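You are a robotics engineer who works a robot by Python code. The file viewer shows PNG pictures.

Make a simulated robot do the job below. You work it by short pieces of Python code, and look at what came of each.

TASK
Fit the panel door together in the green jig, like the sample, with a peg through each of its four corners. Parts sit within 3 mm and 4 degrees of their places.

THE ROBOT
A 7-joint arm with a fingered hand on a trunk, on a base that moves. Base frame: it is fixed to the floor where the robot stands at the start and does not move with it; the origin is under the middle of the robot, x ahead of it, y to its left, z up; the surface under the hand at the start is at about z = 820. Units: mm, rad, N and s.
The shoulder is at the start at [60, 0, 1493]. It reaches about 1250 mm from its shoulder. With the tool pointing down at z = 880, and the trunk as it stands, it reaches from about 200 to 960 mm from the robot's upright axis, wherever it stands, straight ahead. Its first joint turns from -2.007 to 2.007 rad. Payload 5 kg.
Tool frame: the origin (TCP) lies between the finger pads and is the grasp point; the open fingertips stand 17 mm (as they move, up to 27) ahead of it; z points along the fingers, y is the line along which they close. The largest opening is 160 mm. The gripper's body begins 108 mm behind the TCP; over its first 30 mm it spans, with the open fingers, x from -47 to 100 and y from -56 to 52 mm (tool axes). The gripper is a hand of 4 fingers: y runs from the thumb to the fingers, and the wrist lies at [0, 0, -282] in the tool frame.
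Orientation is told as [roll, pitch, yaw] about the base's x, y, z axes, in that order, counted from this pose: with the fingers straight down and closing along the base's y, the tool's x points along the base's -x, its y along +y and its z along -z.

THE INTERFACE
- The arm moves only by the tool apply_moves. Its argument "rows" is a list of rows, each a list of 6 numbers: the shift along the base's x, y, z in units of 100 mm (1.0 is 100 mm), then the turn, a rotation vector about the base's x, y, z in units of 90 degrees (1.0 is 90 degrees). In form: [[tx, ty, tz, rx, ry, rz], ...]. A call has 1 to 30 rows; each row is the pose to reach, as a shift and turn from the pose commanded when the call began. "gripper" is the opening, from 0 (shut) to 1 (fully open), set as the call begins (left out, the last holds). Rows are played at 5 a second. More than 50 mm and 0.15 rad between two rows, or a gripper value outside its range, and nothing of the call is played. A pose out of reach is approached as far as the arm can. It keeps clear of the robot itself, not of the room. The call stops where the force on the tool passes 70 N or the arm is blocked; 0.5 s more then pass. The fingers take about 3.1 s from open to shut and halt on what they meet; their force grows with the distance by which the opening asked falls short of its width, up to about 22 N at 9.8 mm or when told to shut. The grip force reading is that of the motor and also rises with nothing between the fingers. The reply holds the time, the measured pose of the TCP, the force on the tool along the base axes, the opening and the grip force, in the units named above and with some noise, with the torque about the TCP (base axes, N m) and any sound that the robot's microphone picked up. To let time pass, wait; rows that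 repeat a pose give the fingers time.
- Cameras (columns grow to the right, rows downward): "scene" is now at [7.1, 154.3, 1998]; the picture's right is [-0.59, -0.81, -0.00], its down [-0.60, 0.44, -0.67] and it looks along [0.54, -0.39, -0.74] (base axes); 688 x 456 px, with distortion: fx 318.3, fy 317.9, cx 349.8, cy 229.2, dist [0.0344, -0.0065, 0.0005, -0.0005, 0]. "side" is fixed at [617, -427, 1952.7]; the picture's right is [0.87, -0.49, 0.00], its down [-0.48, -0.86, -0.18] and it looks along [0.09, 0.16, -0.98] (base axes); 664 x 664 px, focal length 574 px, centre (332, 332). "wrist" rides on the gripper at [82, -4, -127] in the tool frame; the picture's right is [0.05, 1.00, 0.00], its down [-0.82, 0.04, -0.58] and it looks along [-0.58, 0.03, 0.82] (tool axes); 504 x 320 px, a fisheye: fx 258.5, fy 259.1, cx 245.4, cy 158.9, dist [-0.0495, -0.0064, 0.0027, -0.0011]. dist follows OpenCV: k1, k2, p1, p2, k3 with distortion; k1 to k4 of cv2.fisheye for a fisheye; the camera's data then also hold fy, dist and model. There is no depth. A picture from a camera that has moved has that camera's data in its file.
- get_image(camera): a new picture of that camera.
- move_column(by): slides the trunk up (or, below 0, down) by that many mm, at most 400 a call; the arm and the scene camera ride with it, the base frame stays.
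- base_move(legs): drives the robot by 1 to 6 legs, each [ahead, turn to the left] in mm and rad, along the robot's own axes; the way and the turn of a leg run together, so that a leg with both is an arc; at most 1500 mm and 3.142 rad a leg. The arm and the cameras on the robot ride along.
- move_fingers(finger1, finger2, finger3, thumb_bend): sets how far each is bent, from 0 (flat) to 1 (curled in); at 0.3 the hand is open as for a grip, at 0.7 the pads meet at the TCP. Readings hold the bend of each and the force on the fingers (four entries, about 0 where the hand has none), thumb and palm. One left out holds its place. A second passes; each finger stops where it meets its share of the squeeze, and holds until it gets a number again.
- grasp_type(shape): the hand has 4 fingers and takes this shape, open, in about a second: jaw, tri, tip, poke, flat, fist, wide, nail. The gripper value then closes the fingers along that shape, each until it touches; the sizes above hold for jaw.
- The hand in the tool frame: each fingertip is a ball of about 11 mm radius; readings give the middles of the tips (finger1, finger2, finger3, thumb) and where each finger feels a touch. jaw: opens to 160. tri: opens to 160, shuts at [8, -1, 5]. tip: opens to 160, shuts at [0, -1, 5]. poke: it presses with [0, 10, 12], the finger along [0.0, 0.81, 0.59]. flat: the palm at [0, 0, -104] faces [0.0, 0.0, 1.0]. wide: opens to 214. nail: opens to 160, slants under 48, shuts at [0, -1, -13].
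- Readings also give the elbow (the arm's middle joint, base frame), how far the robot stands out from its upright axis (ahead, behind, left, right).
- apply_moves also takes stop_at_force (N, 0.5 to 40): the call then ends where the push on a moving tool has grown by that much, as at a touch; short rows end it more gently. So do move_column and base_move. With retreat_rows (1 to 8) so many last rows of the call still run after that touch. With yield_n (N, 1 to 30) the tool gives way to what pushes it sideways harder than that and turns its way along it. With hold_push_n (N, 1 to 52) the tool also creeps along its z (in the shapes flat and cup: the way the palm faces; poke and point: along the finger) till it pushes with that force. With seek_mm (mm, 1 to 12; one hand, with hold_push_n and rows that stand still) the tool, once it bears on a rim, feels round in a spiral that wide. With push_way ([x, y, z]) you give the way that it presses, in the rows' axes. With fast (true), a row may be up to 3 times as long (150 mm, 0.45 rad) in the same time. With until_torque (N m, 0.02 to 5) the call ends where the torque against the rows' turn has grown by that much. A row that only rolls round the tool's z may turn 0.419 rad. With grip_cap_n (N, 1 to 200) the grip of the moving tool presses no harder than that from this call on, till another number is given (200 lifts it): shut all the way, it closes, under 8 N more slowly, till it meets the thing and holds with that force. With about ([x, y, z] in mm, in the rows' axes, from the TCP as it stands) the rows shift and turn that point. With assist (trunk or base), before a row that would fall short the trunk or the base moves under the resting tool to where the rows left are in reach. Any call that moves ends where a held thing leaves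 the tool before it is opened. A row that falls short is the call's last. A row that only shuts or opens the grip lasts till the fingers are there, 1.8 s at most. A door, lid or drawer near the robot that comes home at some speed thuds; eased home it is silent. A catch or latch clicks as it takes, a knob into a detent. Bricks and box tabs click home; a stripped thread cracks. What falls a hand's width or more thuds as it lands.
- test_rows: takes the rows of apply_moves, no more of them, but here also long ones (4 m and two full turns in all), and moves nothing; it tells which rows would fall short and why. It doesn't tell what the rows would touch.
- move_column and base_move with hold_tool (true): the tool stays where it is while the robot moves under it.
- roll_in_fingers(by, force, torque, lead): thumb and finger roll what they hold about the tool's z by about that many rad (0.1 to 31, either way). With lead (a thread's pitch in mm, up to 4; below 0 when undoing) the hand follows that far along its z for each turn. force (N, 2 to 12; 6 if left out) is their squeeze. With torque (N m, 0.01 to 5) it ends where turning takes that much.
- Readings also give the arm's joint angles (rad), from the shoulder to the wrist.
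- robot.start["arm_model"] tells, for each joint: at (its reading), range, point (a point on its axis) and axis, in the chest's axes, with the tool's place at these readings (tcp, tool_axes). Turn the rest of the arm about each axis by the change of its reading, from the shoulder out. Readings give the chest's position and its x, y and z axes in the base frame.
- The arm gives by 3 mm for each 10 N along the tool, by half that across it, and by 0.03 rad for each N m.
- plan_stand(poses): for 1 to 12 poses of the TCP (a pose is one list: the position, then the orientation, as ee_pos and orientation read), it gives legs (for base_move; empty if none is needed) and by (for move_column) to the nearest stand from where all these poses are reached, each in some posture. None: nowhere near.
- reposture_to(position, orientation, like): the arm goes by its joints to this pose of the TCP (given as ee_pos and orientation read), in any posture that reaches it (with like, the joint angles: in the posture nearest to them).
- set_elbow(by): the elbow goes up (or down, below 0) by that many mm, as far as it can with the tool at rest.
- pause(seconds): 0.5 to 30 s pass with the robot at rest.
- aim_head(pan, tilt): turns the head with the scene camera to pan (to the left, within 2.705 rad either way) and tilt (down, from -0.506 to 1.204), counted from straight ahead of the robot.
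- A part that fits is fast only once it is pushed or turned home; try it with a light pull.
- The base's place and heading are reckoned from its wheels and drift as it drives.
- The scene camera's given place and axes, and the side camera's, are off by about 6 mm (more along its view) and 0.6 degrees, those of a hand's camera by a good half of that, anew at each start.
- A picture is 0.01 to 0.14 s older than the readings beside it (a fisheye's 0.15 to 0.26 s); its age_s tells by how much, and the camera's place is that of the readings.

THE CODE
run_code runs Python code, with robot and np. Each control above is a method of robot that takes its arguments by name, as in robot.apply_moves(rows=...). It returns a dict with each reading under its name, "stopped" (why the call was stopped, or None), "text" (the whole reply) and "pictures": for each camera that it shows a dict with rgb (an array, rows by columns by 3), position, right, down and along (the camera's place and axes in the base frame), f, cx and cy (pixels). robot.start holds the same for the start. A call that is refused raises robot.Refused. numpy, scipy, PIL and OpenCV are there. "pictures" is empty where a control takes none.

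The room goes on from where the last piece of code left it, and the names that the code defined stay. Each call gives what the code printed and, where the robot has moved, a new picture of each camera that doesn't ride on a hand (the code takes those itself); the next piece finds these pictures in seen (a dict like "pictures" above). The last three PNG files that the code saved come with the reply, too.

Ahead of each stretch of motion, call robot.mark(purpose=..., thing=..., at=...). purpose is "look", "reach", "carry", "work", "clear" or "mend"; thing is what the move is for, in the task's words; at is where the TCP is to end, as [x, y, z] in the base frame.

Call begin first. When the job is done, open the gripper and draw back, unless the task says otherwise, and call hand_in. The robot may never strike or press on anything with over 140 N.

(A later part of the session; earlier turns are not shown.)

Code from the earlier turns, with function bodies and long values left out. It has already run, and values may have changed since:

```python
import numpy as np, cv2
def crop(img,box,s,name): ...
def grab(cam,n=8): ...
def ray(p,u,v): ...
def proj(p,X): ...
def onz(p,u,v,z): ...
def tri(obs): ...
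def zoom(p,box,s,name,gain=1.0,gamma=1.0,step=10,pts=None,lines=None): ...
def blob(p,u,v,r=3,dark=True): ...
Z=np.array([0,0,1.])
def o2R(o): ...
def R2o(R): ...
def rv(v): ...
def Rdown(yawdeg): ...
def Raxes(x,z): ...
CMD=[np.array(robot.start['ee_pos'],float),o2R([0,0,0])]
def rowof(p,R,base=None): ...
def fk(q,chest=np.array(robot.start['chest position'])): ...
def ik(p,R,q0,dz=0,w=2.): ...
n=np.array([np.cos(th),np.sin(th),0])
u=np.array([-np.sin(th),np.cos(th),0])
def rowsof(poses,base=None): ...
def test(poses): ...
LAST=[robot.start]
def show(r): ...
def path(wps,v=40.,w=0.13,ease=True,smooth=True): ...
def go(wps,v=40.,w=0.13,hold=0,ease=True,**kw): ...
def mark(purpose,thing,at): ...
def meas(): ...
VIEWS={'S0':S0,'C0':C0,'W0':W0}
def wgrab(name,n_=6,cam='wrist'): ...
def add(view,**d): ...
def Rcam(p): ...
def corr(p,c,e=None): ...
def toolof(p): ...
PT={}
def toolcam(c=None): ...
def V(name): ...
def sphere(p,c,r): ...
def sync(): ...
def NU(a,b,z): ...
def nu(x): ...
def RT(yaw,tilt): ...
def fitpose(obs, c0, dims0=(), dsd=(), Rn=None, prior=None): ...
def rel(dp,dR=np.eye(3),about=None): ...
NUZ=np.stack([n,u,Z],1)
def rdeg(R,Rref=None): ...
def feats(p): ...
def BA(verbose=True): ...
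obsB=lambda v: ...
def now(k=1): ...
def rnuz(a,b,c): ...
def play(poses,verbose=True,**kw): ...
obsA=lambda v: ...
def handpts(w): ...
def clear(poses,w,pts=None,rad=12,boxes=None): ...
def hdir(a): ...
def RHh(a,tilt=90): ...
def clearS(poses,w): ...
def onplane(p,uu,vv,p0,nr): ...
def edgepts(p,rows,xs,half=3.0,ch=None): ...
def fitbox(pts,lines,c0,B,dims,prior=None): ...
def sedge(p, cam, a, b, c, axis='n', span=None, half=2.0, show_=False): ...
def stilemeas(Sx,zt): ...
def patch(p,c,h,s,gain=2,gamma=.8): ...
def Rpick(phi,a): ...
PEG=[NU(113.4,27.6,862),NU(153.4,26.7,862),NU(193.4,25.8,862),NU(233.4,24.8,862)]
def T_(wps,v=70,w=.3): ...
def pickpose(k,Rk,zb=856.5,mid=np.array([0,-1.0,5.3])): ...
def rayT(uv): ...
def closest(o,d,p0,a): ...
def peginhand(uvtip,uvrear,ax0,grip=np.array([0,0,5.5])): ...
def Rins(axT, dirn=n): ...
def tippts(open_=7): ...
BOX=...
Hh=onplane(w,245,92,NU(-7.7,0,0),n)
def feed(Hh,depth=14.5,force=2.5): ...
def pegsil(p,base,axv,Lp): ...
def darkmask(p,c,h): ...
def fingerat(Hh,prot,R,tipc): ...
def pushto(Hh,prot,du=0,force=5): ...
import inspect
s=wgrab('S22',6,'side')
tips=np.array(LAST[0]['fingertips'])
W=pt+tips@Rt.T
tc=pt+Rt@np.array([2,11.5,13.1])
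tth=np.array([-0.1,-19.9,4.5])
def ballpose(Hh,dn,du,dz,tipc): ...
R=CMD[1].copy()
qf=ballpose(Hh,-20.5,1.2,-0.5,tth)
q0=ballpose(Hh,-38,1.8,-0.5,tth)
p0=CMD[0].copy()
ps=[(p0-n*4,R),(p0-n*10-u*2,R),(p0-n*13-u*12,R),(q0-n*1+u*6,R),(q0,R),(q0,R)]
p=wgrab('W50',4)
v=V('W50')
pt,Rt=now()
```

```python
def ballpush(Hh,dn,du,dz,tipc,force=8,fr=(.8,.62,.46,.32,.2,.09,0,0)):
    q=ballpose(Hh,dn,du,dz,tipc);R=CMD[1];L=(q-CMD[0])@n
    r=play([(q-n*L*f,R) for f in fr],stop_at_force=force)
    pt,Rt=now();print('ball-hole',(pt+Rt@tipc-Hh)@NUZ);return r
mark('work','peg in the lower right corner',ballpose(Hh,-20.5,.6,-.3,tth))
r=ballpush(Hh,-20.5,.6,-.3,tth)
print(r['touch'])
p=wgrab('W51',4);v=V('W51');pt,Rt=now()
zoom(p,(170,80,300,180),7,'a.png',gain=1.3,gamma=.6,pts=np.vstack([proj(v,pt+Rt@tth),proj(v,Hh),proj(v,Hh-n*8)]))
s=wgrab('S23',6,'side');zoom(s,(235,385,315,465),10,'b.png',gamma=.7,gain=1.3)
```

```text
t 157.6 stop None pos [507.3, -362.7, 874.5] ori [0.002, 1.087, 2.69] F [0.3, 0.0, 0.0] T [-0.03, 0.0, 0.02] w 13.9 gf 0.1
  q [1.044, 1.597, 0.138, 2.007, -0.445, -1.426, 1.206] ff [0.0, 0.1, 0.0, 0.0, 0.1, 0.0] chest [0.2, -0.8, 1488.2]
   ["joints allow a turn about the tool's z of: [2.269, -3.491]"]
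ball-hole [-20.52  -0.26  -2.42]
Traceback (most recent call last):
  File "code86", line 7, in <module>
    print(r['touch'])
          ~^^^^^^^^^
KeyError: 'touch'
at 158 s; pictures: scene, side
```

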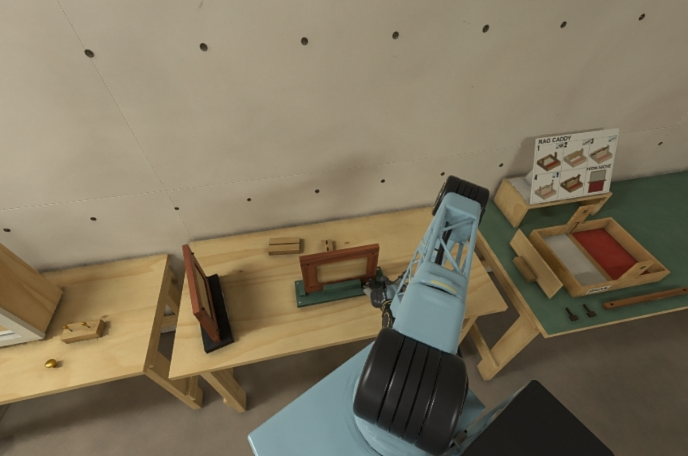

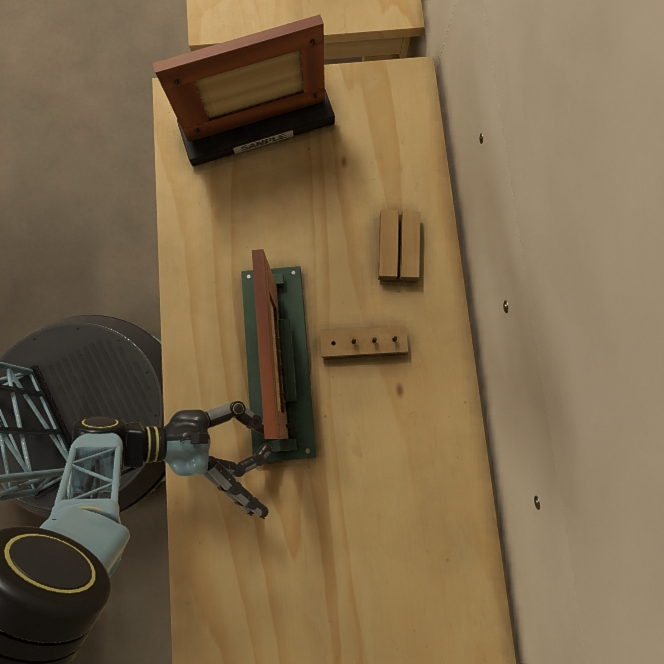

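```python
p=wgrab('W51',6);v=V('W51');pt,Rt=now();print((pt+Rt@tth-Hh)@NUZ, CMD[0]-pt)
zoom(p,(170,80,300,180),7,'a.png',gain=1.3,gamma=.6,pts=np.vstack([proj(v,pt+Rt@tth),proj(v,Hh),proj(v,Hh-n*8)]))
s=wgrab('S23',10,'side');sv=V('S23');zoom(s,(255,400,315,450),15,'b.png',gamma=.6,gain=1.6,pts=np.vstack([proj(sv,Hh+n*20),proj(sv,Hh+n*28)]))
```

```text
[-20.52  -0.26  -2.42] [1.11 0.22 1.44]
at 158 s; pictures: a.png, b.png
```

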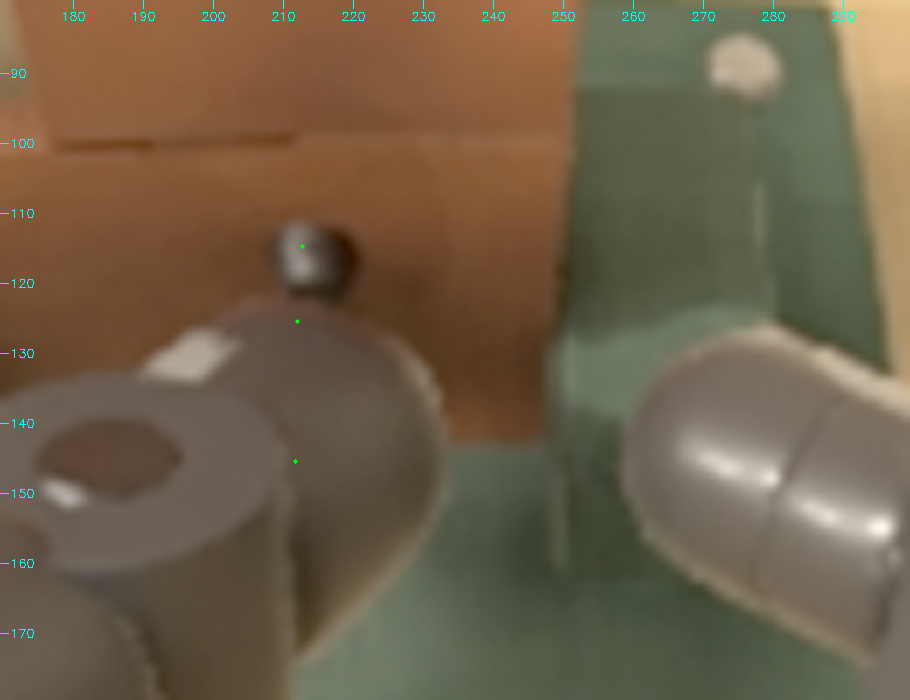

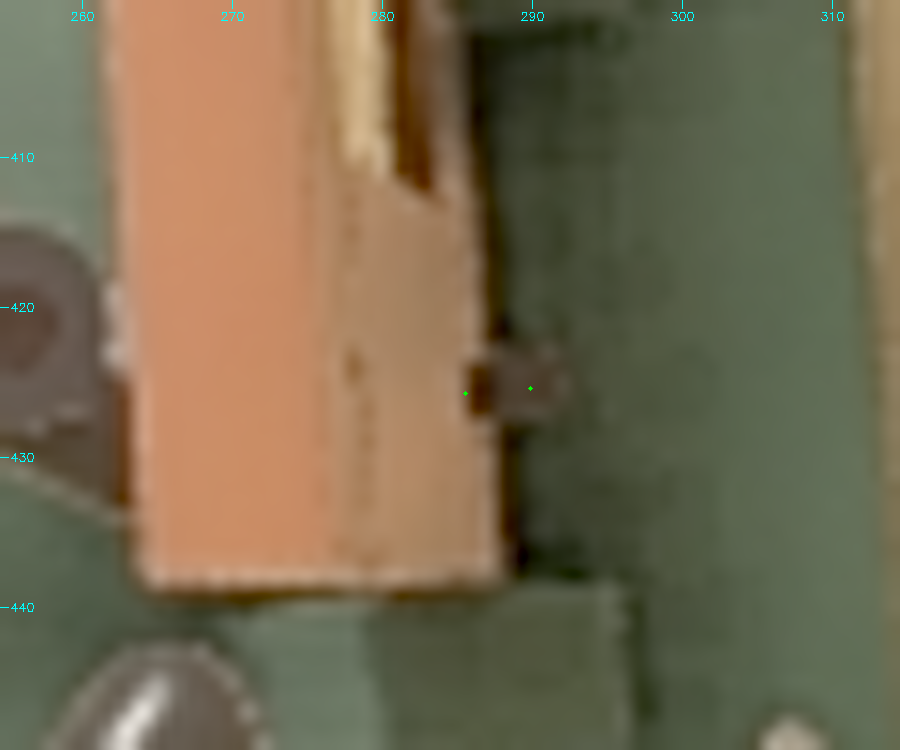

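```python
for nm,uv in (('W49',(307.7,85.3)),('W50',(275.5,74.3)),('W51',(275.7,89.0))):
    v=V(nm);print(nm,nu(onz(v,*uv,840)))
p=VIEWS['W51'];v=V('W51')
def circ(c,r,ax1=u,ax2=Z): return np.array([c+r*(np.cos(t)*ax1+np.sin(t)*ax2) for t in np.linspace(0,2*np.pi,40)])
zoom(p,(198,104,232,132),28,'a.png',gain=1.4,gamma=.6,step=5)
zoom(p,(198,104,232,132),28,'b.png',gain=1.4,gamma=.6,step=5,lines=[proj(v,circ(Hh,4.1)),proj(v,circ(Hh-n*5,2.5))])
s=VIEWS['S23'];f=s['f32'];
print(np.round(f[422:429,282:297,0]-f[422:429,282:297,1]).astype(int))
print(np.round(f[422:429,282:297].mean(2)).astype(int))
sv=V('S23');print(proj(sv,np.array([Hh+n*x for x in (20,24,28,32)])))
```

```text
W49 [  47.76 -173.91  840.  ]
W50 [  47.79 -175.49  840.  ]
W51 [  45.26 -175.67  840.  ]
[[25 24 24 24 19 11  4  1  1  1  0 -1 -2 -2 -3]
 [25 24 25 23 18 11  6  4  4  3  2  0 -2 -2 -3]
 [26 25 25 22 16 10  7  6  6  5  3  0 -2 -2 -3]
 [26 26 25 22 15  9  6  6  6  6  3  1 -2 -2 -3]
 [28 27 27 23 15  9  6  6  6  5  3  0 -2 -2 -3]
 [29 29 28 24 18 11  7  5  4  2  1  0 -2 -2 -3]
 [30 30 29 26 21 14  7  3  1  0 -1 -2 -2 -2 -2]]
[[53 51 51 50 49 14  4  8 13 15 12 18 18 19 19]
 [54 53 51 52 51 27 16 13 14 21 16 16 17 20 20]
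 [54 54 55 48 20 12 15 18 16 16 15 15 18 20 20]
 [55 55 58 52 13  6 13 17 15 14 21 15 18 20 20]
 [58 56 57 53 12  6 13 16 15 15 18 15 15 20 20]
 [59 57 58 58 18 12 16 17 20 18 14 14 15 21 20]
 [59 58 57 57 45 36 10  6  7 12 12 14 14 18 19]]
[[285.56 425.76]
 [287.7  425.58]
 [289.85 425.4 ]
 [292.   425.22]]
at 158 s; pictures: a.png, b.png
```

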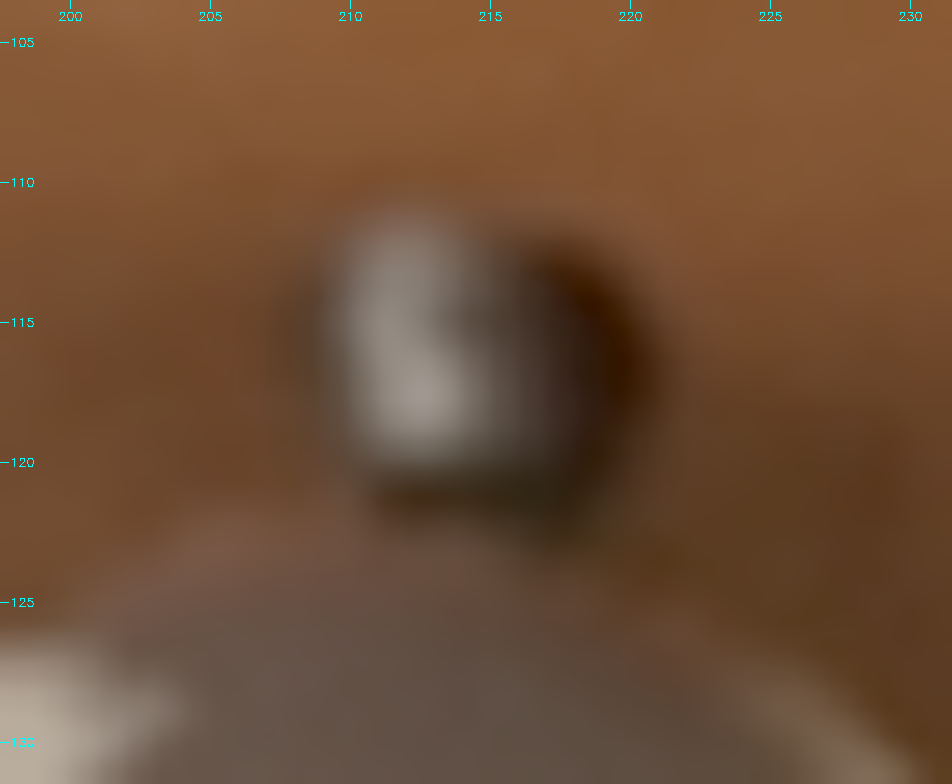

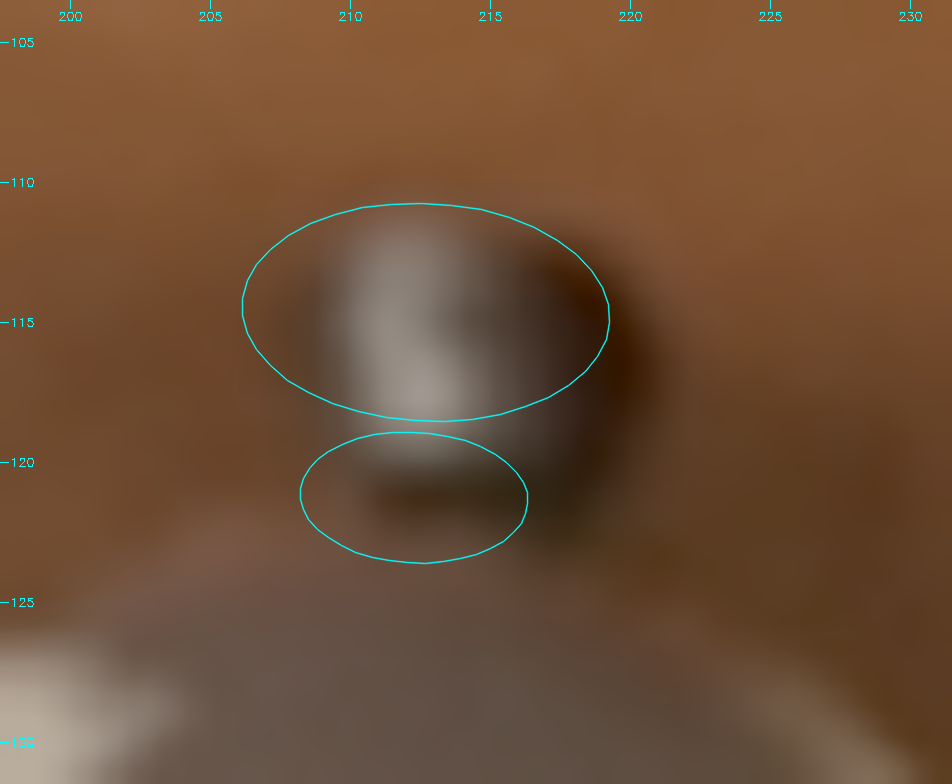

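```python
def ringc(s,x,y,r=9):
    f=s['f32'][y-r:y+r+1,x-r:x+r+1];w=np.clip((f[...,0]+f[...,1])/2-f[...,2]-12,0,None)
    yy,xx=np.mgrid[-r:r+1,-r:r+1];w=w*((xx**2+yy**2)<6.5**2)
    return x+(w*xx).sum()/w.sum(),y+(w*yy).sum()/w.sum()
a=VIEWS['S22']['f32'];b=VIEWS['S23']['f32']
T=a[383:401,224:243].astype(np.float32)
up=lambda im:cv2.resize(im,None,fx=8,fy=8,interpolation=cv2.INTER_CUBIC)
m=np.zeros(up(T).shape,np.float32);cv2.circle(m,(int(9.7*8),int(8.7*8)),50,(1,1,1),-1)
res=cv2.matchTemplate(up(b[395:425,222:252].astype(np.float32)),up(T),cv2.TM_SQDIFF,mask=m);ij=np.unravel_index(res.argmin(),res.shape)
d=np.array([222+ij[1]/8-224,395+ij[0]/8-383]);print(d)
c0=np.array([233.3,391.3]);sv=V('S22')
A=onz(sv,*c0,912);B=onz(sv,*(c0+d),912-1.0);print('side says',(B-A)@NUZ)
print('readings',(VIEWS['W51']['position']-VIEWS['W49']['position'])@NUZ if 1 else 0)
print(VIEWS['W49']['tool'],VIEWS['W50']['tool'],VIEWS['W51']['tool'])
for i in range(4):
    g=robot.get_image(camera='wrist');q=g['pictures']['wrist'];print(g['time'],g['ee_pos'],q['position'],q.get('age_s'))
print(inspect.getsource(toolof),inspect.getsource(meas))
```

```text
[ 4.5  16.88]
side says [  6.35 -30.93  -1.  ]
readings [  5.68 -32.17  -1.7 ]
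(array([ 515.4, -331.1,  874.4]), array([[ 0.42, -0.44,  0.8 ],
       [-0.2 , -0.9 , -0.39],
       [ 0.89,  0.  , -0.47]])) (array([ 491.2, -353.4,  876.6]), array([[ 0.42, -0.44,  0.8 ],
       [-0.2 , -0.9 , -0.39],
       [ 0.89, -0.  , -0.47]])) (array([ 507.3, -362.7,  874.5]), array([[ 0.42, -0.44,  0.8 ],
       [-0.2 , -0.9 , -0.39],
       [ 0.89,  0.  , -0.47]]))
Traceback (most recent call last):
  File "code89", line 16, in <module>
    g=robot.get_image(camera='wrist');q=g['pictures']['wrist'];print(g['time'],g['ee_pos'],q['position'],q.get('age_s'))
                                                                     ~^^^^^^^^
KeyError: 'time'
at 158 s; pictures: none, as the robot has not moved
```

```python
print(nu(CMD[0]))
R62=CMD[1].copy();Rb=RT(-204,-24)
pre=Hh+n*53-Rb@tth+u*.3
print(nu(pre))
wps=[(CMD[0]-n*28+Z*8-u*6,RT(-204,58)),(NU(-62,-225,912),RT(-204,32)),(NU(0,-255,922),RT(-204,3)),(NU(64,-222,908),RT(-204,-19)),(NU(64,-160,886),Rb),(pre,Rb)]
ps=path(wps,v=36,w=.13);print(len(ps))
test(ps)
clear(ps,14,tippts(14),13)
clear([(pre-n*12,Rb)],14,tippts(14),13)
```

```text
[ -31.94 -146.39  874.64]
[  47.22 -146.64  877.46]
15
every row is in reach
{'door': (18.5, 9), 'plate': (20.0, 14), 'table': (24.6, 0), 'sideblk': (38.3, 14), 'endL': (234.3, 14), 'endR': (9.6, 14), 'pegblk': (109.2, 14)}
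{'door': (8.6, 0), 'plate': (20.0, 0), 'table': (39.0, 0), 'sideblk': (35.8, 0), 'endL': (232.4, 0), 'endR': (2.1, 0), 'pegblk': (111.3, 0)}
at 158 s; pictures: scene, side
```

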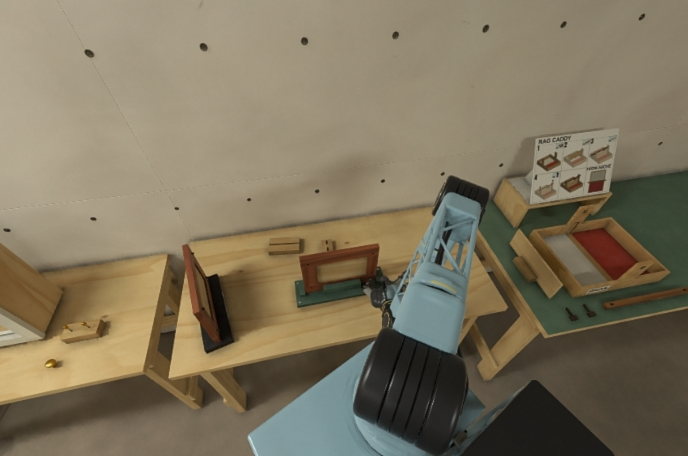

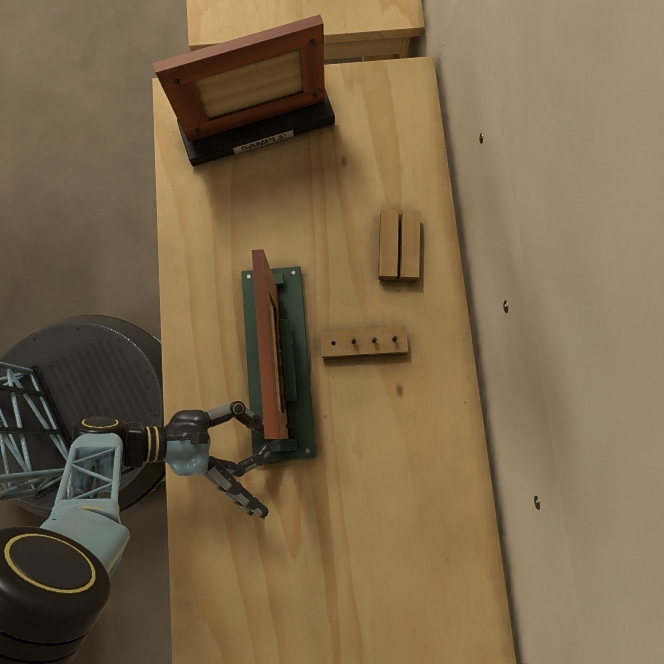

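```python
wps=[(CMD[0]-n*30+Z*8-u*6,RT(-204,58)),(NU(-64,-228,912),RT(-204,32)),(NU(0,-262,922),RT(-204,3)),(NU(68,-228,908),RT(-204,-19)),(NU(68,-160,886),Rb),(pre+n*3,Rb)]
mark('mend','peg in the lower right corner',pre+n*3)
r=go(wps,v=32,w=.12,hold=2)
p=wgrab('W52',6);v=V('W52');pt,Rt=now();print('thumb-hole',(pt+Rt@tth-Hh)@NUZ,(CMD[0]+CMD[1]@tth-Hh)@NUZ)
zoom(p,(160,70,300,190),7,'a.png',gain=1.5,gamma=.6,pts=np.vstack([proj(v,pt+Rt@tth),proj(v,Hh+n*20),proj(v,Hh+n*31.8)]))
s=wgrab('S24',8,'side');zoom(s,(255,380,355,470),10,'b.png',gamma=.6,gain=1.6)
```

```text
t 161.7 stop None pos [583.6, -394.0, 876.8] ori [0.004, -0.42, 2.723] F [0.4, -0.1, -0.1] T [-0.01, -0.03, 0.0] w 13.9 gf 0.1
  q [0.695, 1.442, 0.138, 1.187, -0.288, 0.951, 1.56] ff [0.0, 0.0, 0.1, 0.0, 0.0, 0.0] chest [-0.2, -0.5, 1489.9]
   ['mean force: [0.13, -0.12, -0.54]', "joints allow a turn about the tool's z of: [2.094, -4.887]"]
thumb-hole [54.95  1.3   0.55] [56.   0.3  0. ]
at 162 s; pictures: scene, side, a.png, b.png
```

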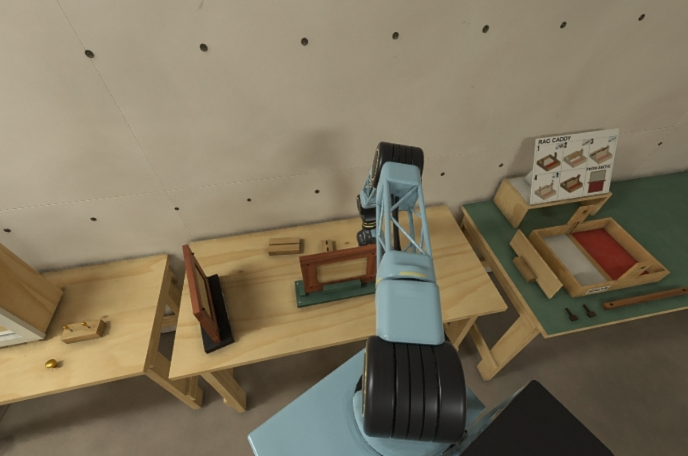

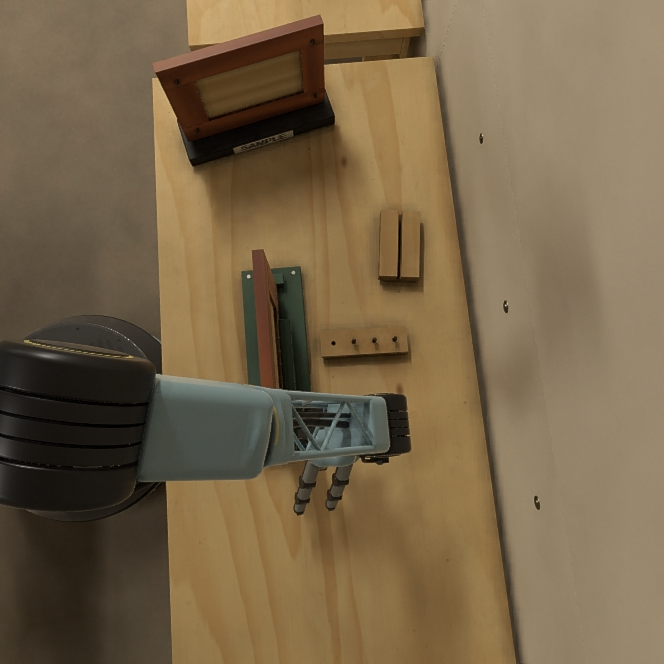

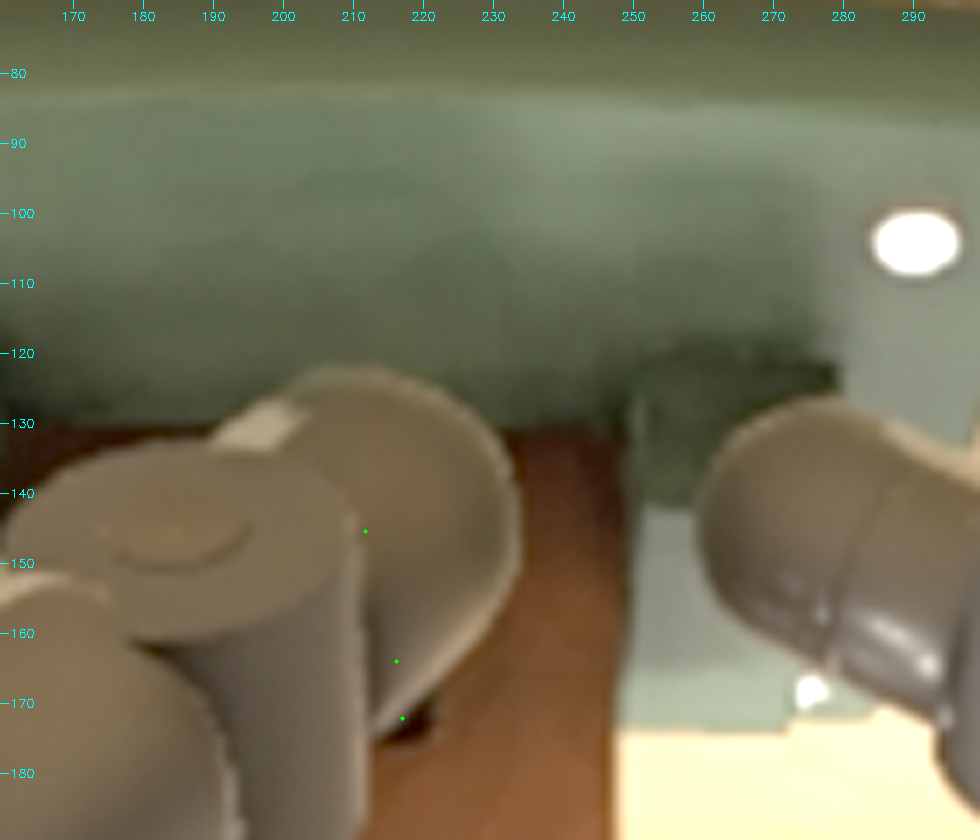

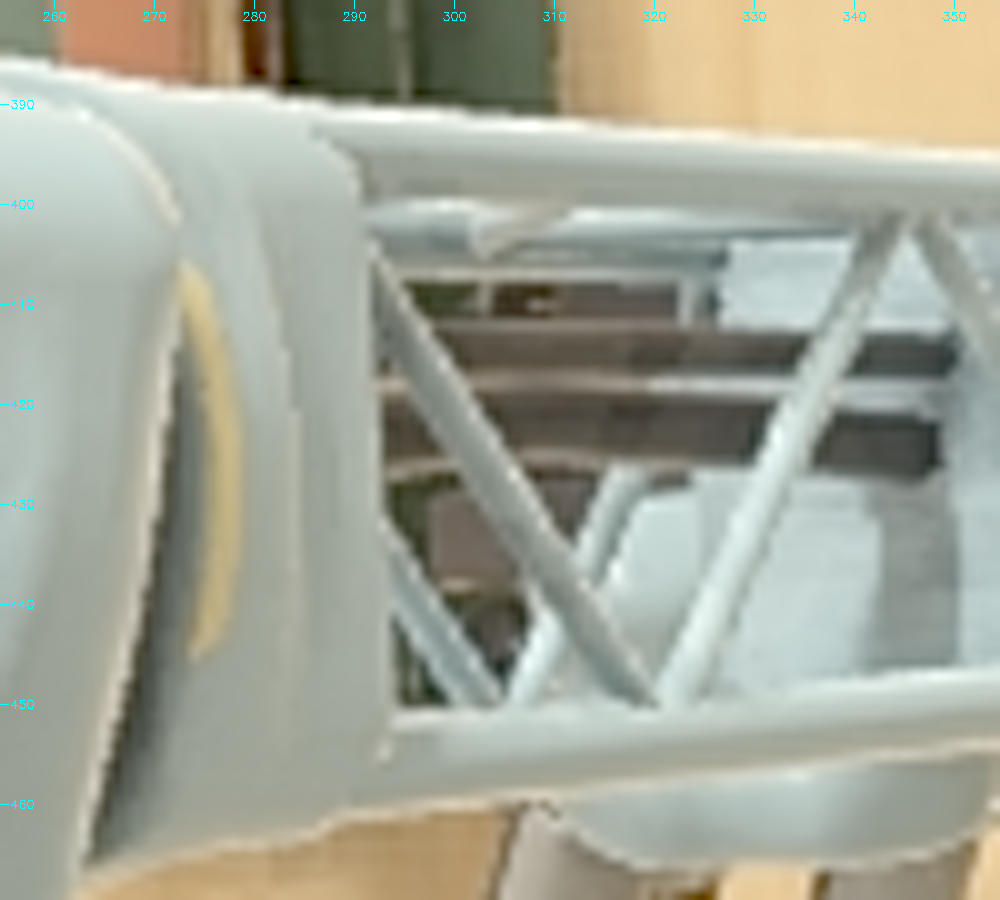

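```python
p0=CMD[0].copy();R=CMD[1]
q=p0-n*13.8-u*1.3-Z*.3
mark('mend','peg in the lower right corner',q)
r=play([(q+n*d,R) for d in (9.5,5.5,2.8,1,0,0,0)],stop_at_force=5)
pt,Rt=now();print('thumb-hole',(pt+Rt@tth-Hh)@NUZ,(CMD[0]+CMD[1]@tth-Hh)@NUZ)
p=wgrab('W53',4);v=V('W53')
print('screw',nu(onz(V('W52'),290.4,104.2,840)))
zoom(p,(160,70,320,210),6,'a.png',gain=1.5,gamma=.6,pts=np.vstack([proj(v,pt+Rt@tth),proj(v,Hh+n*20),proj(v,Hh+n*28)]))
def onx(uv,x):
    o,d=rayT(uv);return o+d*(x-o[0])/d[0]
print('f dist',onx((317.5,149.5),10.5),'f mid',onx((371,198),10.5),'t dist',onx((185.5,145.5),13),'t prox',onx((113,186),13))
print('f dist r',np.linalg.norm(onx((317.5,149.5),10.5)-onx((336,150),10.5)),'t dist r',np.linalg.norm(onx((185.5,145.5),13)-onx((211,145.5),13)))
```

```text
t 163.3 stop None pos [568.7, -392.3, 877.6] ori [0.002, -0.42, 2.723] F [-0.3, 0.4, -0.4] T [-0.02, -0.02, 0.04] w 13.9 gf 0.0
  q [0.7, 1.426, 0.131, 1.236, -0.288, 0.916, 1.562] ff [0.0, 0.0, 0.0, 0.0, 0.0, 0.0] chest [-0.4, -0.5, 1489.9]
   ['mean force: [-0.38, -0.12, -0.06]', "joints allow a turn about the tool's z of: [2.094, -4.887]"]
thumb-hole [40.63 -1.5  -0.82] [42.2 -1.  -0.3]
screw [  49.  -175.2  840. ]
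Traceback (most recent call last):
  File "code92", line 11, in <module>
    print('f dist',onx((317.5,149.5),10.5),'f mid',onx((371,198),10.5),'t dist',onx((185.5,145.5),13),'t prox',onx((113,186),13))
                   ~~~^^^^^^^^^^^^^^^^^^^^
  File "code92", line 10, in onx
    o,d=rayT(uv);return o+d*(x-o[0])/d[0]
        ~~~~^^^^
  File "code74", line 3, in rayT
    def rayT(uv): return ray(tc,*uv)
                         ~~~^^^^^^^^
  File "code2", line 10, in ray
    f=p['f'];fy=p.get('fy',f)
      ~^^^^^
IndexError: only integers, slices (`:`), ellipsis (`...`), numpy.newaxis (`None`) and integer or boolean arrays are valid indices
at 163 s; pictures: scene, side, a.png
```

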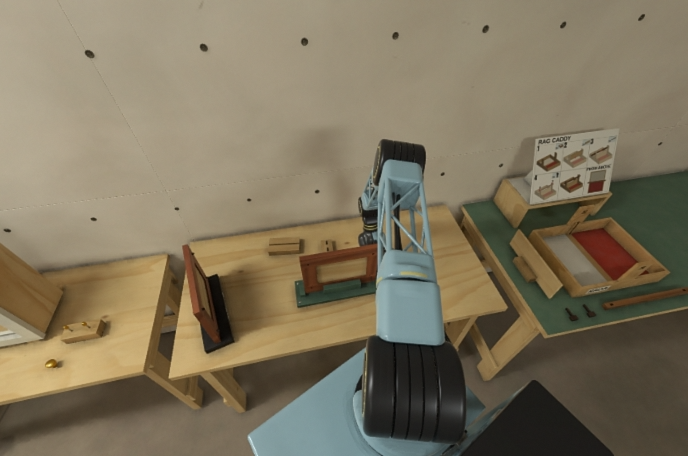

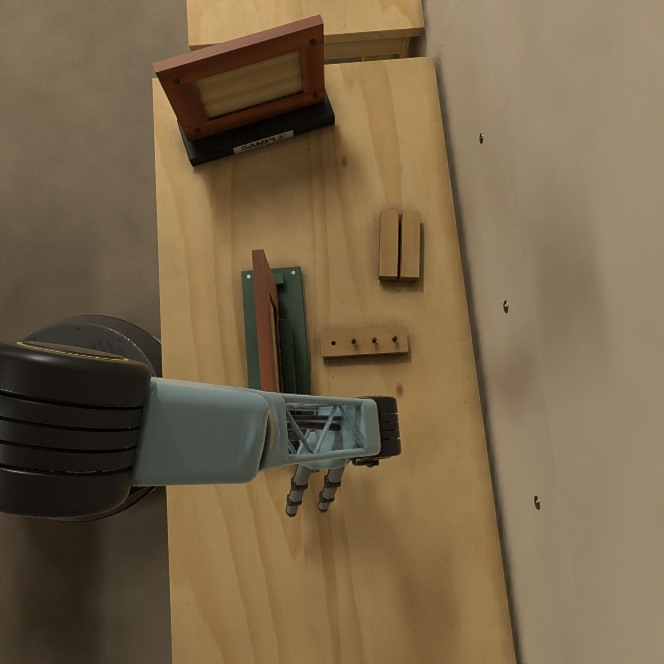

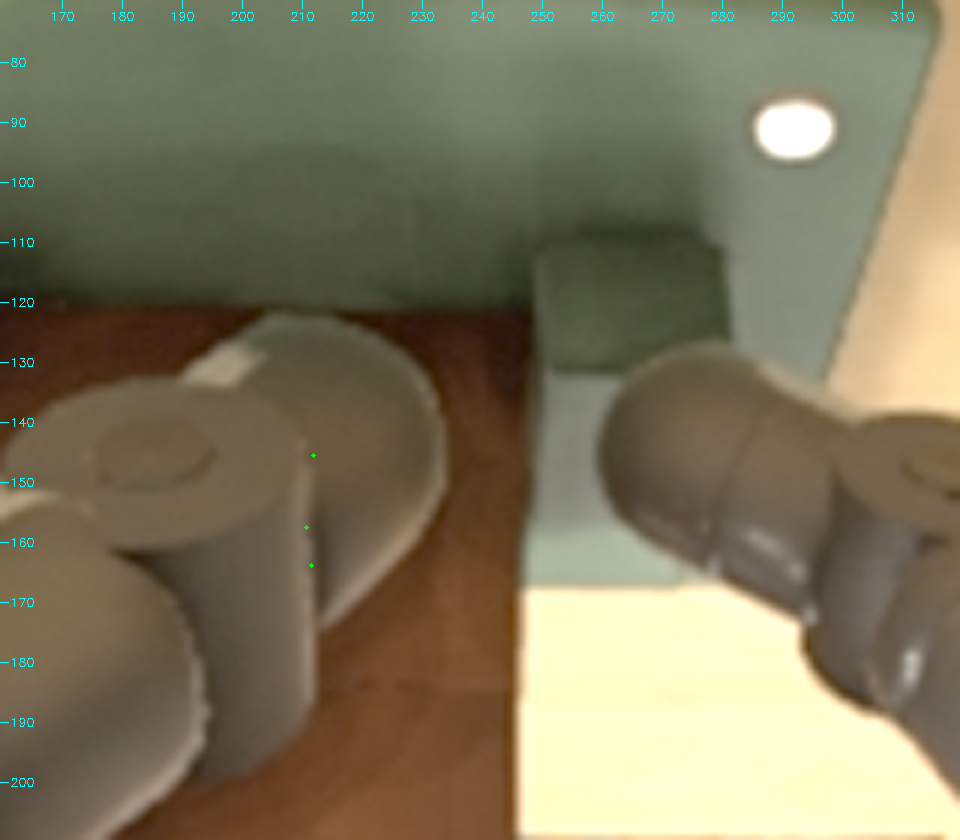

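```python
import types,builtins
used={}
for k_,f_ in list(globals().items()):
    if isinstance(f_,types.FunctionType) and f_.__code__.co_filename.startswith('code'):
        def names(co):
            s_=set(co.co_names)
            for c_ in co.co_consts:
                if isinstance(c_,types.CodeType): s_|=names(c_)
            return s_
        for nm in names(f_.__code__):
            if nm in globals() and not isinstance(globals()[nm],(types.FunctionType,types.ModuleType,type)): used.setdefault(nm,[]).append(k_)
print({k:v[:5] for k,v in used.items()})
```

```text
{'robot': ['grab', 'test', 'ik', 'play', 'mark'], 'R0': ['o2R', 'R2o'], 'T': ['R2o', 'rowof', 'fk', 'ik', 'path'], 'CMD': ['rowof', 'path', 'play', 'sync', 'rel'], 'AM': ['fk'], 'x': ['ik', 'BA', 'fitpose', 'fitbox'], 'RNG': ['ik'], 'LAST': ['play', 'meas', 'wgrab'], 'VIEWS': ['wgrab', 'BA', 'V'], 'OBS': ['add', 'BA'], 'tC': ['toolof', 'toolcam'], 'TC': ['toolof', 'toolcam'], 'PT': ['BA'], 'ZK': ['BA'], 'EV': ['BA', 'V'], 'SIG': ['BA'], 'CAL': ['BA', 'toolcam', 'V'], 'W0': ['toolcam'], 'n': ['NU', 'nu', 'fitpose', 'rnuz', 'hdir'], 'J': ['NU', 'nu', 'clear'], 'Z': ['NU', 'rnuz', 'RHh', 'clearS', 'Rpick'], 'u': ['NU', 'nu', 'RT', 'fitpose', 'rnuz'], 'BJ': ['fitpose'], 'RH': ['rdeg'], 'NUZ': ['rdeg', 'clear', 'feed', 'pushto', 'ballpush'], 'BOX': ['clear'], 'cS': ['clearS'], 's': ['stilemeas'], 'PEG': ['pickpose'], 'tc': ['rayT'], 'tipT': ['feed'], 'tf': ['pushto']}
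at 163 s; pictures: none, as the robot has not moved
```

```python
tc=toolcam()
print(proj(tc,np.array([[0.5,17.6,6],[-0.1,-19.9,4.5]])))
def onx(uv,x):
    o,d=rayT(uv);return o+d*(x-o[0])/d[0]
for xx in (13,16,18,20):
    print(xx,'t dist',onx((185.5,145.5),xx),'r',np.linalg.norm(onx((185.5,145.5),xx)-onx((211,145.5),xx)),'bottom px',proj(tc,onx((185.5,145.5),xx)*[-1,1,1]),'prox',onx((113,186),xx))
for xx in (10,12,14):
    print(xx,'f dist',onx((317.5,149.5),xx),'r',np.linalg.norm(onx((317.5,149.5),xx)-onx((298.5,147),xx)),'bottom px',proj(tc,onx((317.5,149.5),xx)*[-1,1,1]),'mid',onx((371,198),xx))
zoom(VIEWS['W53'],(60,100,420,300),3,'a.png',gain=1.3,gamma=.7,step=20)
```

```text
[[275.24 145.37]
 [211.73 145.38]]
13 t dist [ 13.   -30.54 -16.61] r 12.808112292943601 bottom px [[189.87 185.01]] prox [ 13.   -57.34 -49.35]
16 t dist [ 16.   -29.39 -21.23] r 12.250304597458952 bottom px [[191.11 194.73]] prox [ 16.   -55.02 -52.54]
18 t dist [ 18.   -28.63 -24.31] r 11.878432800469183 bottom px [[191.98 201.3 ]] prox [ 18.   -53.48 -54.67]
20 t dist [ 20.   -27.86 -27.38] r 11.506561003479408 bottom px [[192.9  207.95]] prox [ 20.   -51.94 -56.8 ]
10 f dist [ 10.    37.85 -11.27] r 10.43480533851912 bottom px [[310.47 178.44]] mid [ 10.    55.37 -48.78]
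12 f dist [ 12.    36.68 -14.37] r 10.14448414732292 bottom px [[308.89 184.56]] mid [ 12.    53.72 -50.84]
14 f dist [ 14.    35.51 -17.47] r 9.854162956126727 bottom px [[307.25 190.78]] mid [ 14.    52.06 -52.89]
at 163 s; pictures: a.png
```

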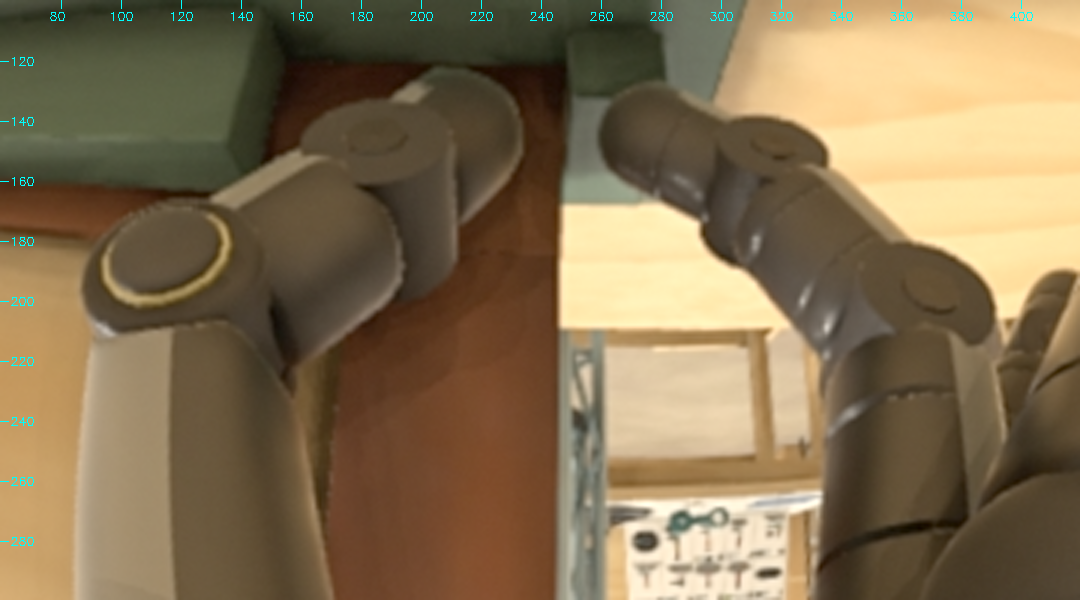

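```python
MID=np.array([0,-1.7,5.3])
print([nu(PEG[k]) for k in (1,2,3)])
for k,phi,a_ in ((1,50,28),(2,50,28),(2,60,28),(3,50,28),(3,70,28),(3,85,28)):
    Rk=Rpick(phi,a_);P=pickpose(k,Rk,858,MID)
    w_=P+Rk@np.array([0,0,-282.]);print(k,phi,a_,'wrist',nu(w_),'dist',np.linalg.norm(w_-np.array([60,0,1493])))
    test([(P+Z*25,Rk),(P,Rk)])
```

```text
[array([153.4 ,  26.29, 862.  ]), array([193.02,  25.54, 862.  ]), array([233.28,  24.35, 862.  ])]
1 50 28 wrist [ 241.4   128.53 1111.67] dist 922.1633227825413
every row is in reach
2 50 28 wrist [ 281.02  127.77 1111.67] dist 957.8730099715156
every row is in reach
2 60 28 wrist [ 261.93  141.49 1111.67] dist 942.5143276538671
every row is in reach
3 50 28 wrist [ 321.28  126.58 1111.67] dist 994.4226797334057
would fall short: row 1, 2 (row 1: the arm is stretched; short by 33.0 mm and 0.105 rad; the last pose is in reach with the trunk moved by -100.0 mm; with assist the robot looks for a place from which the rows are in reach)
3 70 28 wrist [ 281.01  150.51 1111.67] dist 961.1247621195769
every row is in reach
3 85 28 wrist [ 246.73  158.57 1111.67] dist 931.5455583768667
every row is in reach
at 163 s; pictures: scene, side
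```

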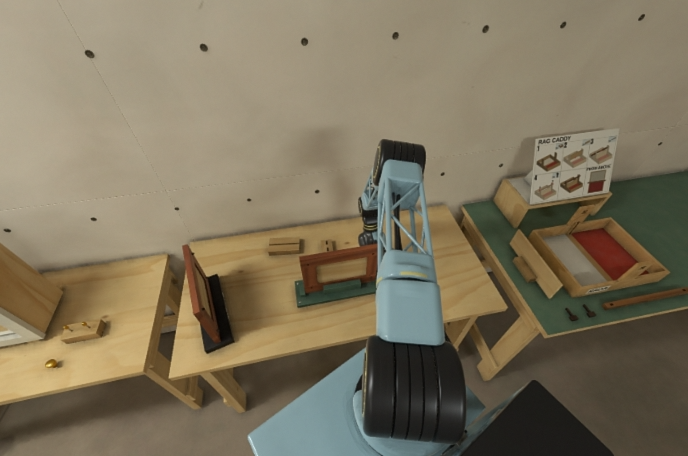

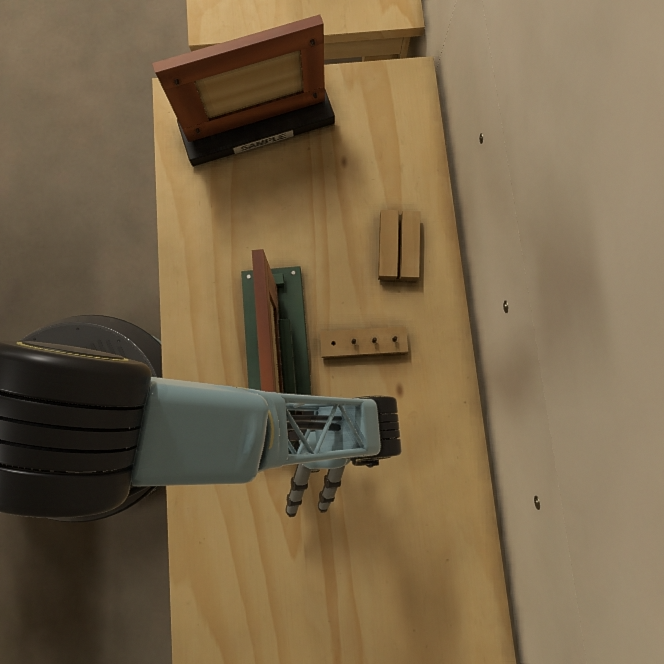

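```python
Rk=Rpick(50,28);P=pickpose(1,Rk,858,MID)
wps=[(CMD[0]+n*22+Z*6,Rb),(NU(100,-95,912),Rpick(16,26)),(NU(146,2,908),Rpick(45,28)),(P+Z*25,Rk)]
ps=path(wps,v=30,w=.12);clear(ps,21,tippts(21),13)
mark('reach','peg 2',P+Z*25)
r=play(ps+[ps[-1]]*2,gripper=.13)
p=wgrab('W54',6);v=V('W54');pt,Rt=now();print((CMD[0]-pt)@NUZ)
zoom(p,(180,70,320,210),7,'a.png',gain=1.3,gamma=.7,pts=np.vstack([proj(v,PEG[1]),proj(v,PEG[1]-Z*20.5),proj(v,PEG[2])]))
s=wgrab('S25',10,'side');sv=V('S25');zoom(s,(255,400,315,450),15,'b.png',gamma=.6,gain=1.6,pts=np.vstack([proj(sv,Hh+n*20),proj(sv,Hh+n*28)]))
```

```text
{'door': (23.6, 0), 'plate': (23.4, 0), 'table': (42.4, 0), 'sideblk': (36.5, 1), 'endL': (127.7, 9), 'endR': (14.1, 0), 'pegblk': (27.4, 9)}
t 165.8 stop None pos [750.5, -282.1, 887.8] ori [0.005, -0.487, -2.692] F [0.5, 0.0, -1.0] T [0.0, -0.03, -0.03] w 19.9 gf 0.1
  q [0.346, 1.567, 0.176, 0.855, -0.559, 1.164, 1.148] ff [0.1, 0.0, 0.0, 0.0, 0.0, 0.0] chest [-0.6, 1.2, 1491.3]
   ['mean force: [0.28, -0.28, -0.46]', "joints allow a turn about the tool's z of: [2.094, -4.363]"]
[ 0.11 -0.77 -0.18]
at 166 s; pictures: scene, side, a.png, b.png
```

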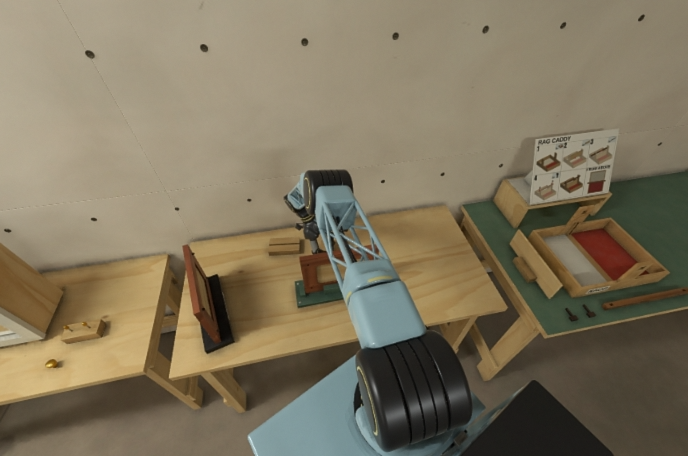

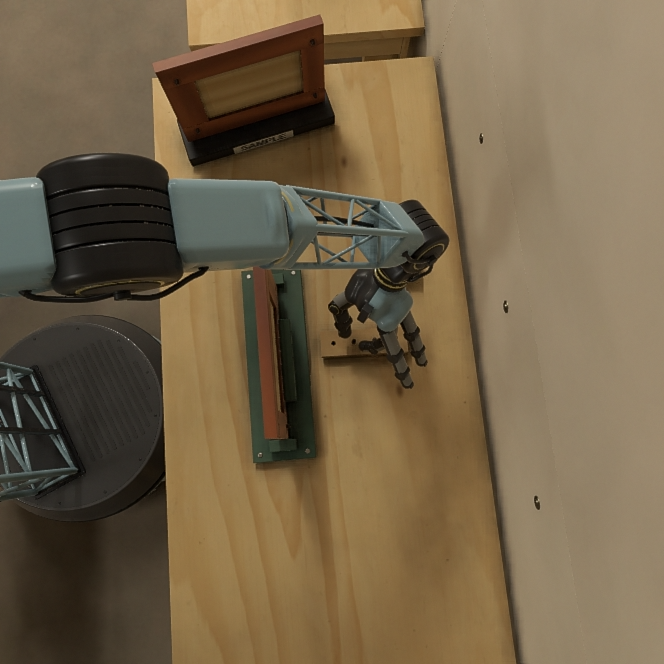

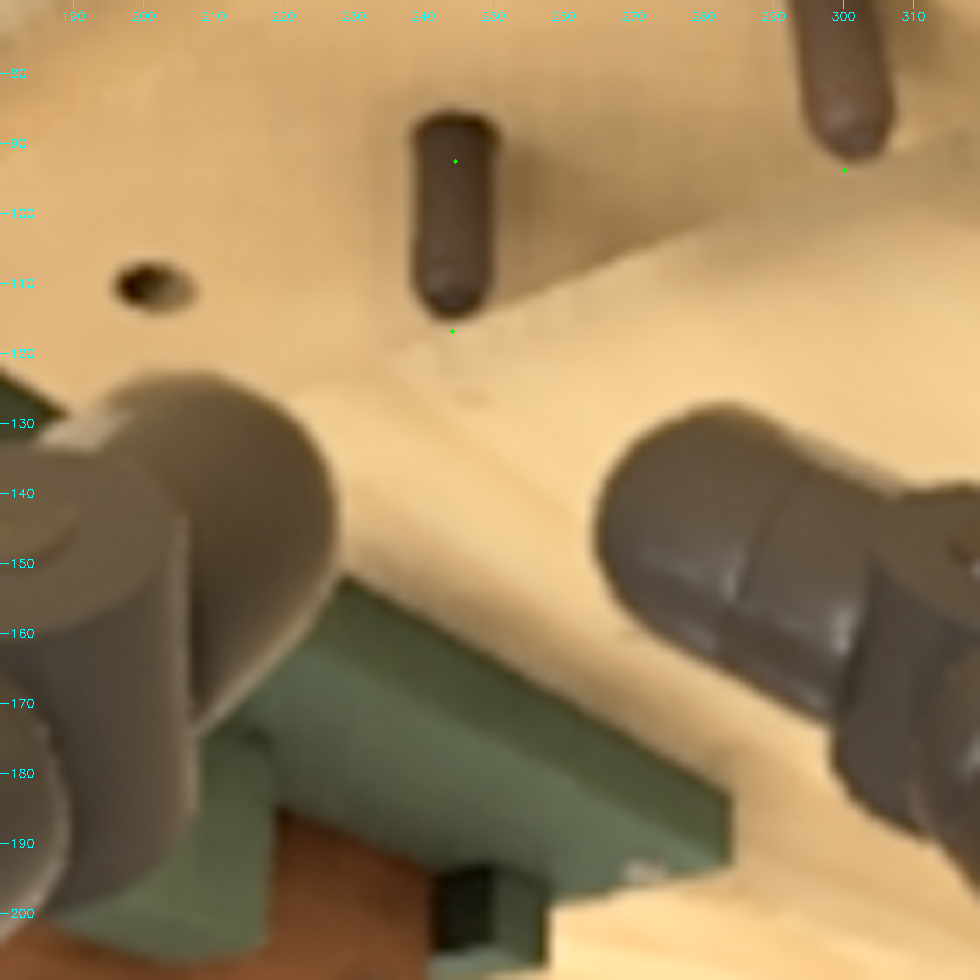

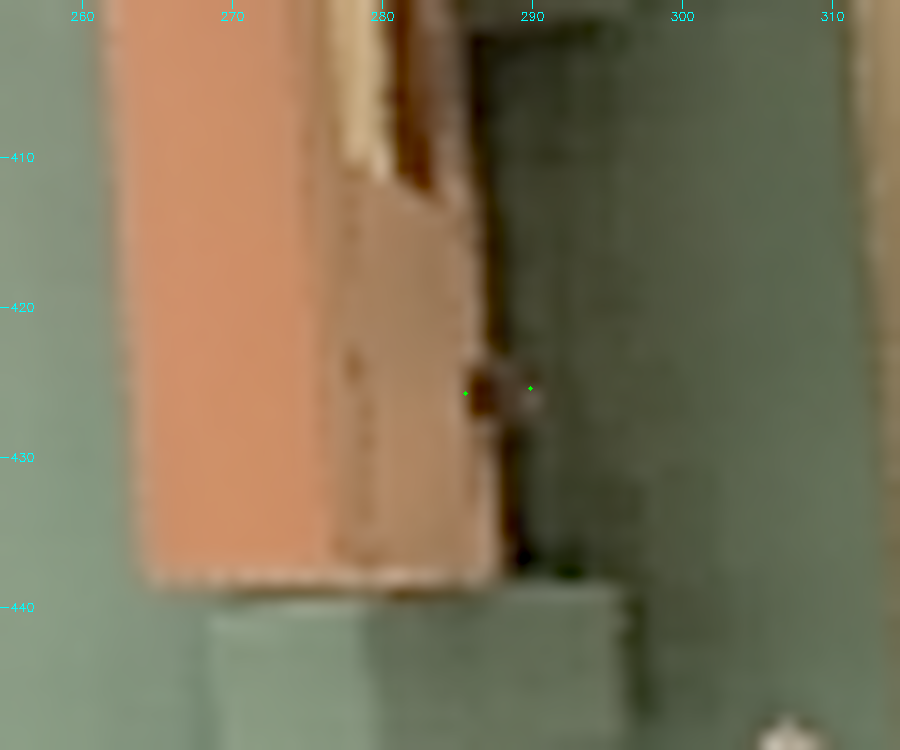

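```python
s23=VIEWS['S23'];zoom(s23,(318,322,408,366),11,'b.png',gamma=.8,gain=1.3,pts=np.vstack([proj(V('S23'),np.array([PEG[k] for k in range(4)])),proj(V('S23'),np.array([PEG[k]-Z*20.5 for k in range(4)]))]))
v=V('W54')
zoom(VIEWS['W54'],(150,20,400,230),4,'a.png',gain=1.2,gamma=.8,pts=np.vstack([proj(v,np.array([PEG[k] for k in range(4)])),proj(v,np.array([PEG[k]-Z*20.5 for k in range(4)]))]))
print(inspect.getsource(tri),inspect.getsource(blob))
for z in (839,840,841.5,843): print(z,nu(onz(v,201.5,110.5,z)),nu(onz(v,244.5,89,z)))
print(nu(PEG[0]),nu(PEG[1]))
print('screw',nu(onz(v,271.5,194,840)))
print([k for k in PT.keys()])
```

```text
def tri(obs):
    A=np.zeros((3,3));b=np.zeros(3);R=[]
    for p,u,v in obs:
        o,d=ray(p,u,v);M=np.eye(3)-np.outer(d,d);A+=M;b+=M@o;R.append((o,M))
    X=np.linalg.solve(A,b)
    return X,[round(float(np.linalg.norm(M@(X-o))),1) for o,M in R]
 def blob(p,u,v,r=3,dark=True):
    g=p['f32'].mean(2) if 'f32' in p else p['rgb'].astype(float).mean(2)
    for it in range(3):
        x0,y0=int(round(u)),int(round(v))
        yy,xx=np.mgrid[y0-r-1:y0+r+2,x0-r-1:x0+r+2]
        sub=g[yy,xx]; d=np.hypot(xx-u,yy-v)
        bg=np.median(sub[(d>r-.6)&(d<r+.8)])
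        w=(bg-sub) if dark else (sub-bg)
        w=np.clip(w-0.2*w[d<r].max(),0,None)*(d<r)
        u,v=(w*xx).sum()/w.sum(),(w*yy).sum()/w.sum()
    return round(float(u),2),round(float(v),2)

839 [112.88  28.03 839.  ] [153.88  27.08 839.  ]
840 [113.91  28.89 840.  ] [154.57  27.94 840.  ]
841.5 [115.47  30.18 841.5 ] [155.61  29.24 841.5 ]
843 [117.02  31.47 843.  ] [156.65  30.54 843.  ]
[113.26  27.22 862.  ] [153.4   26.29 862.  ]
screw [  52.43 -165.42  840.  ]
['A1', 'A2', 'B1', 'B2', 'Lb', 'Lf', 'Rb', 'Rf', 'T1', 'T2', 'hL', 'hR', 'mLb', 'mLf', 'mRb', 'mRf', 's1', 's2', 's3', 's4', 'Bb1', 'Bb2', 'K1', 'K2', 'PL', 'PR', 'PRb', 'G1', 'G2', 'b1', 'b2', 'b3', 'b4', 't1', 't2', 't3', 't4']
at 166 s; pictures: b.png, a.png
```

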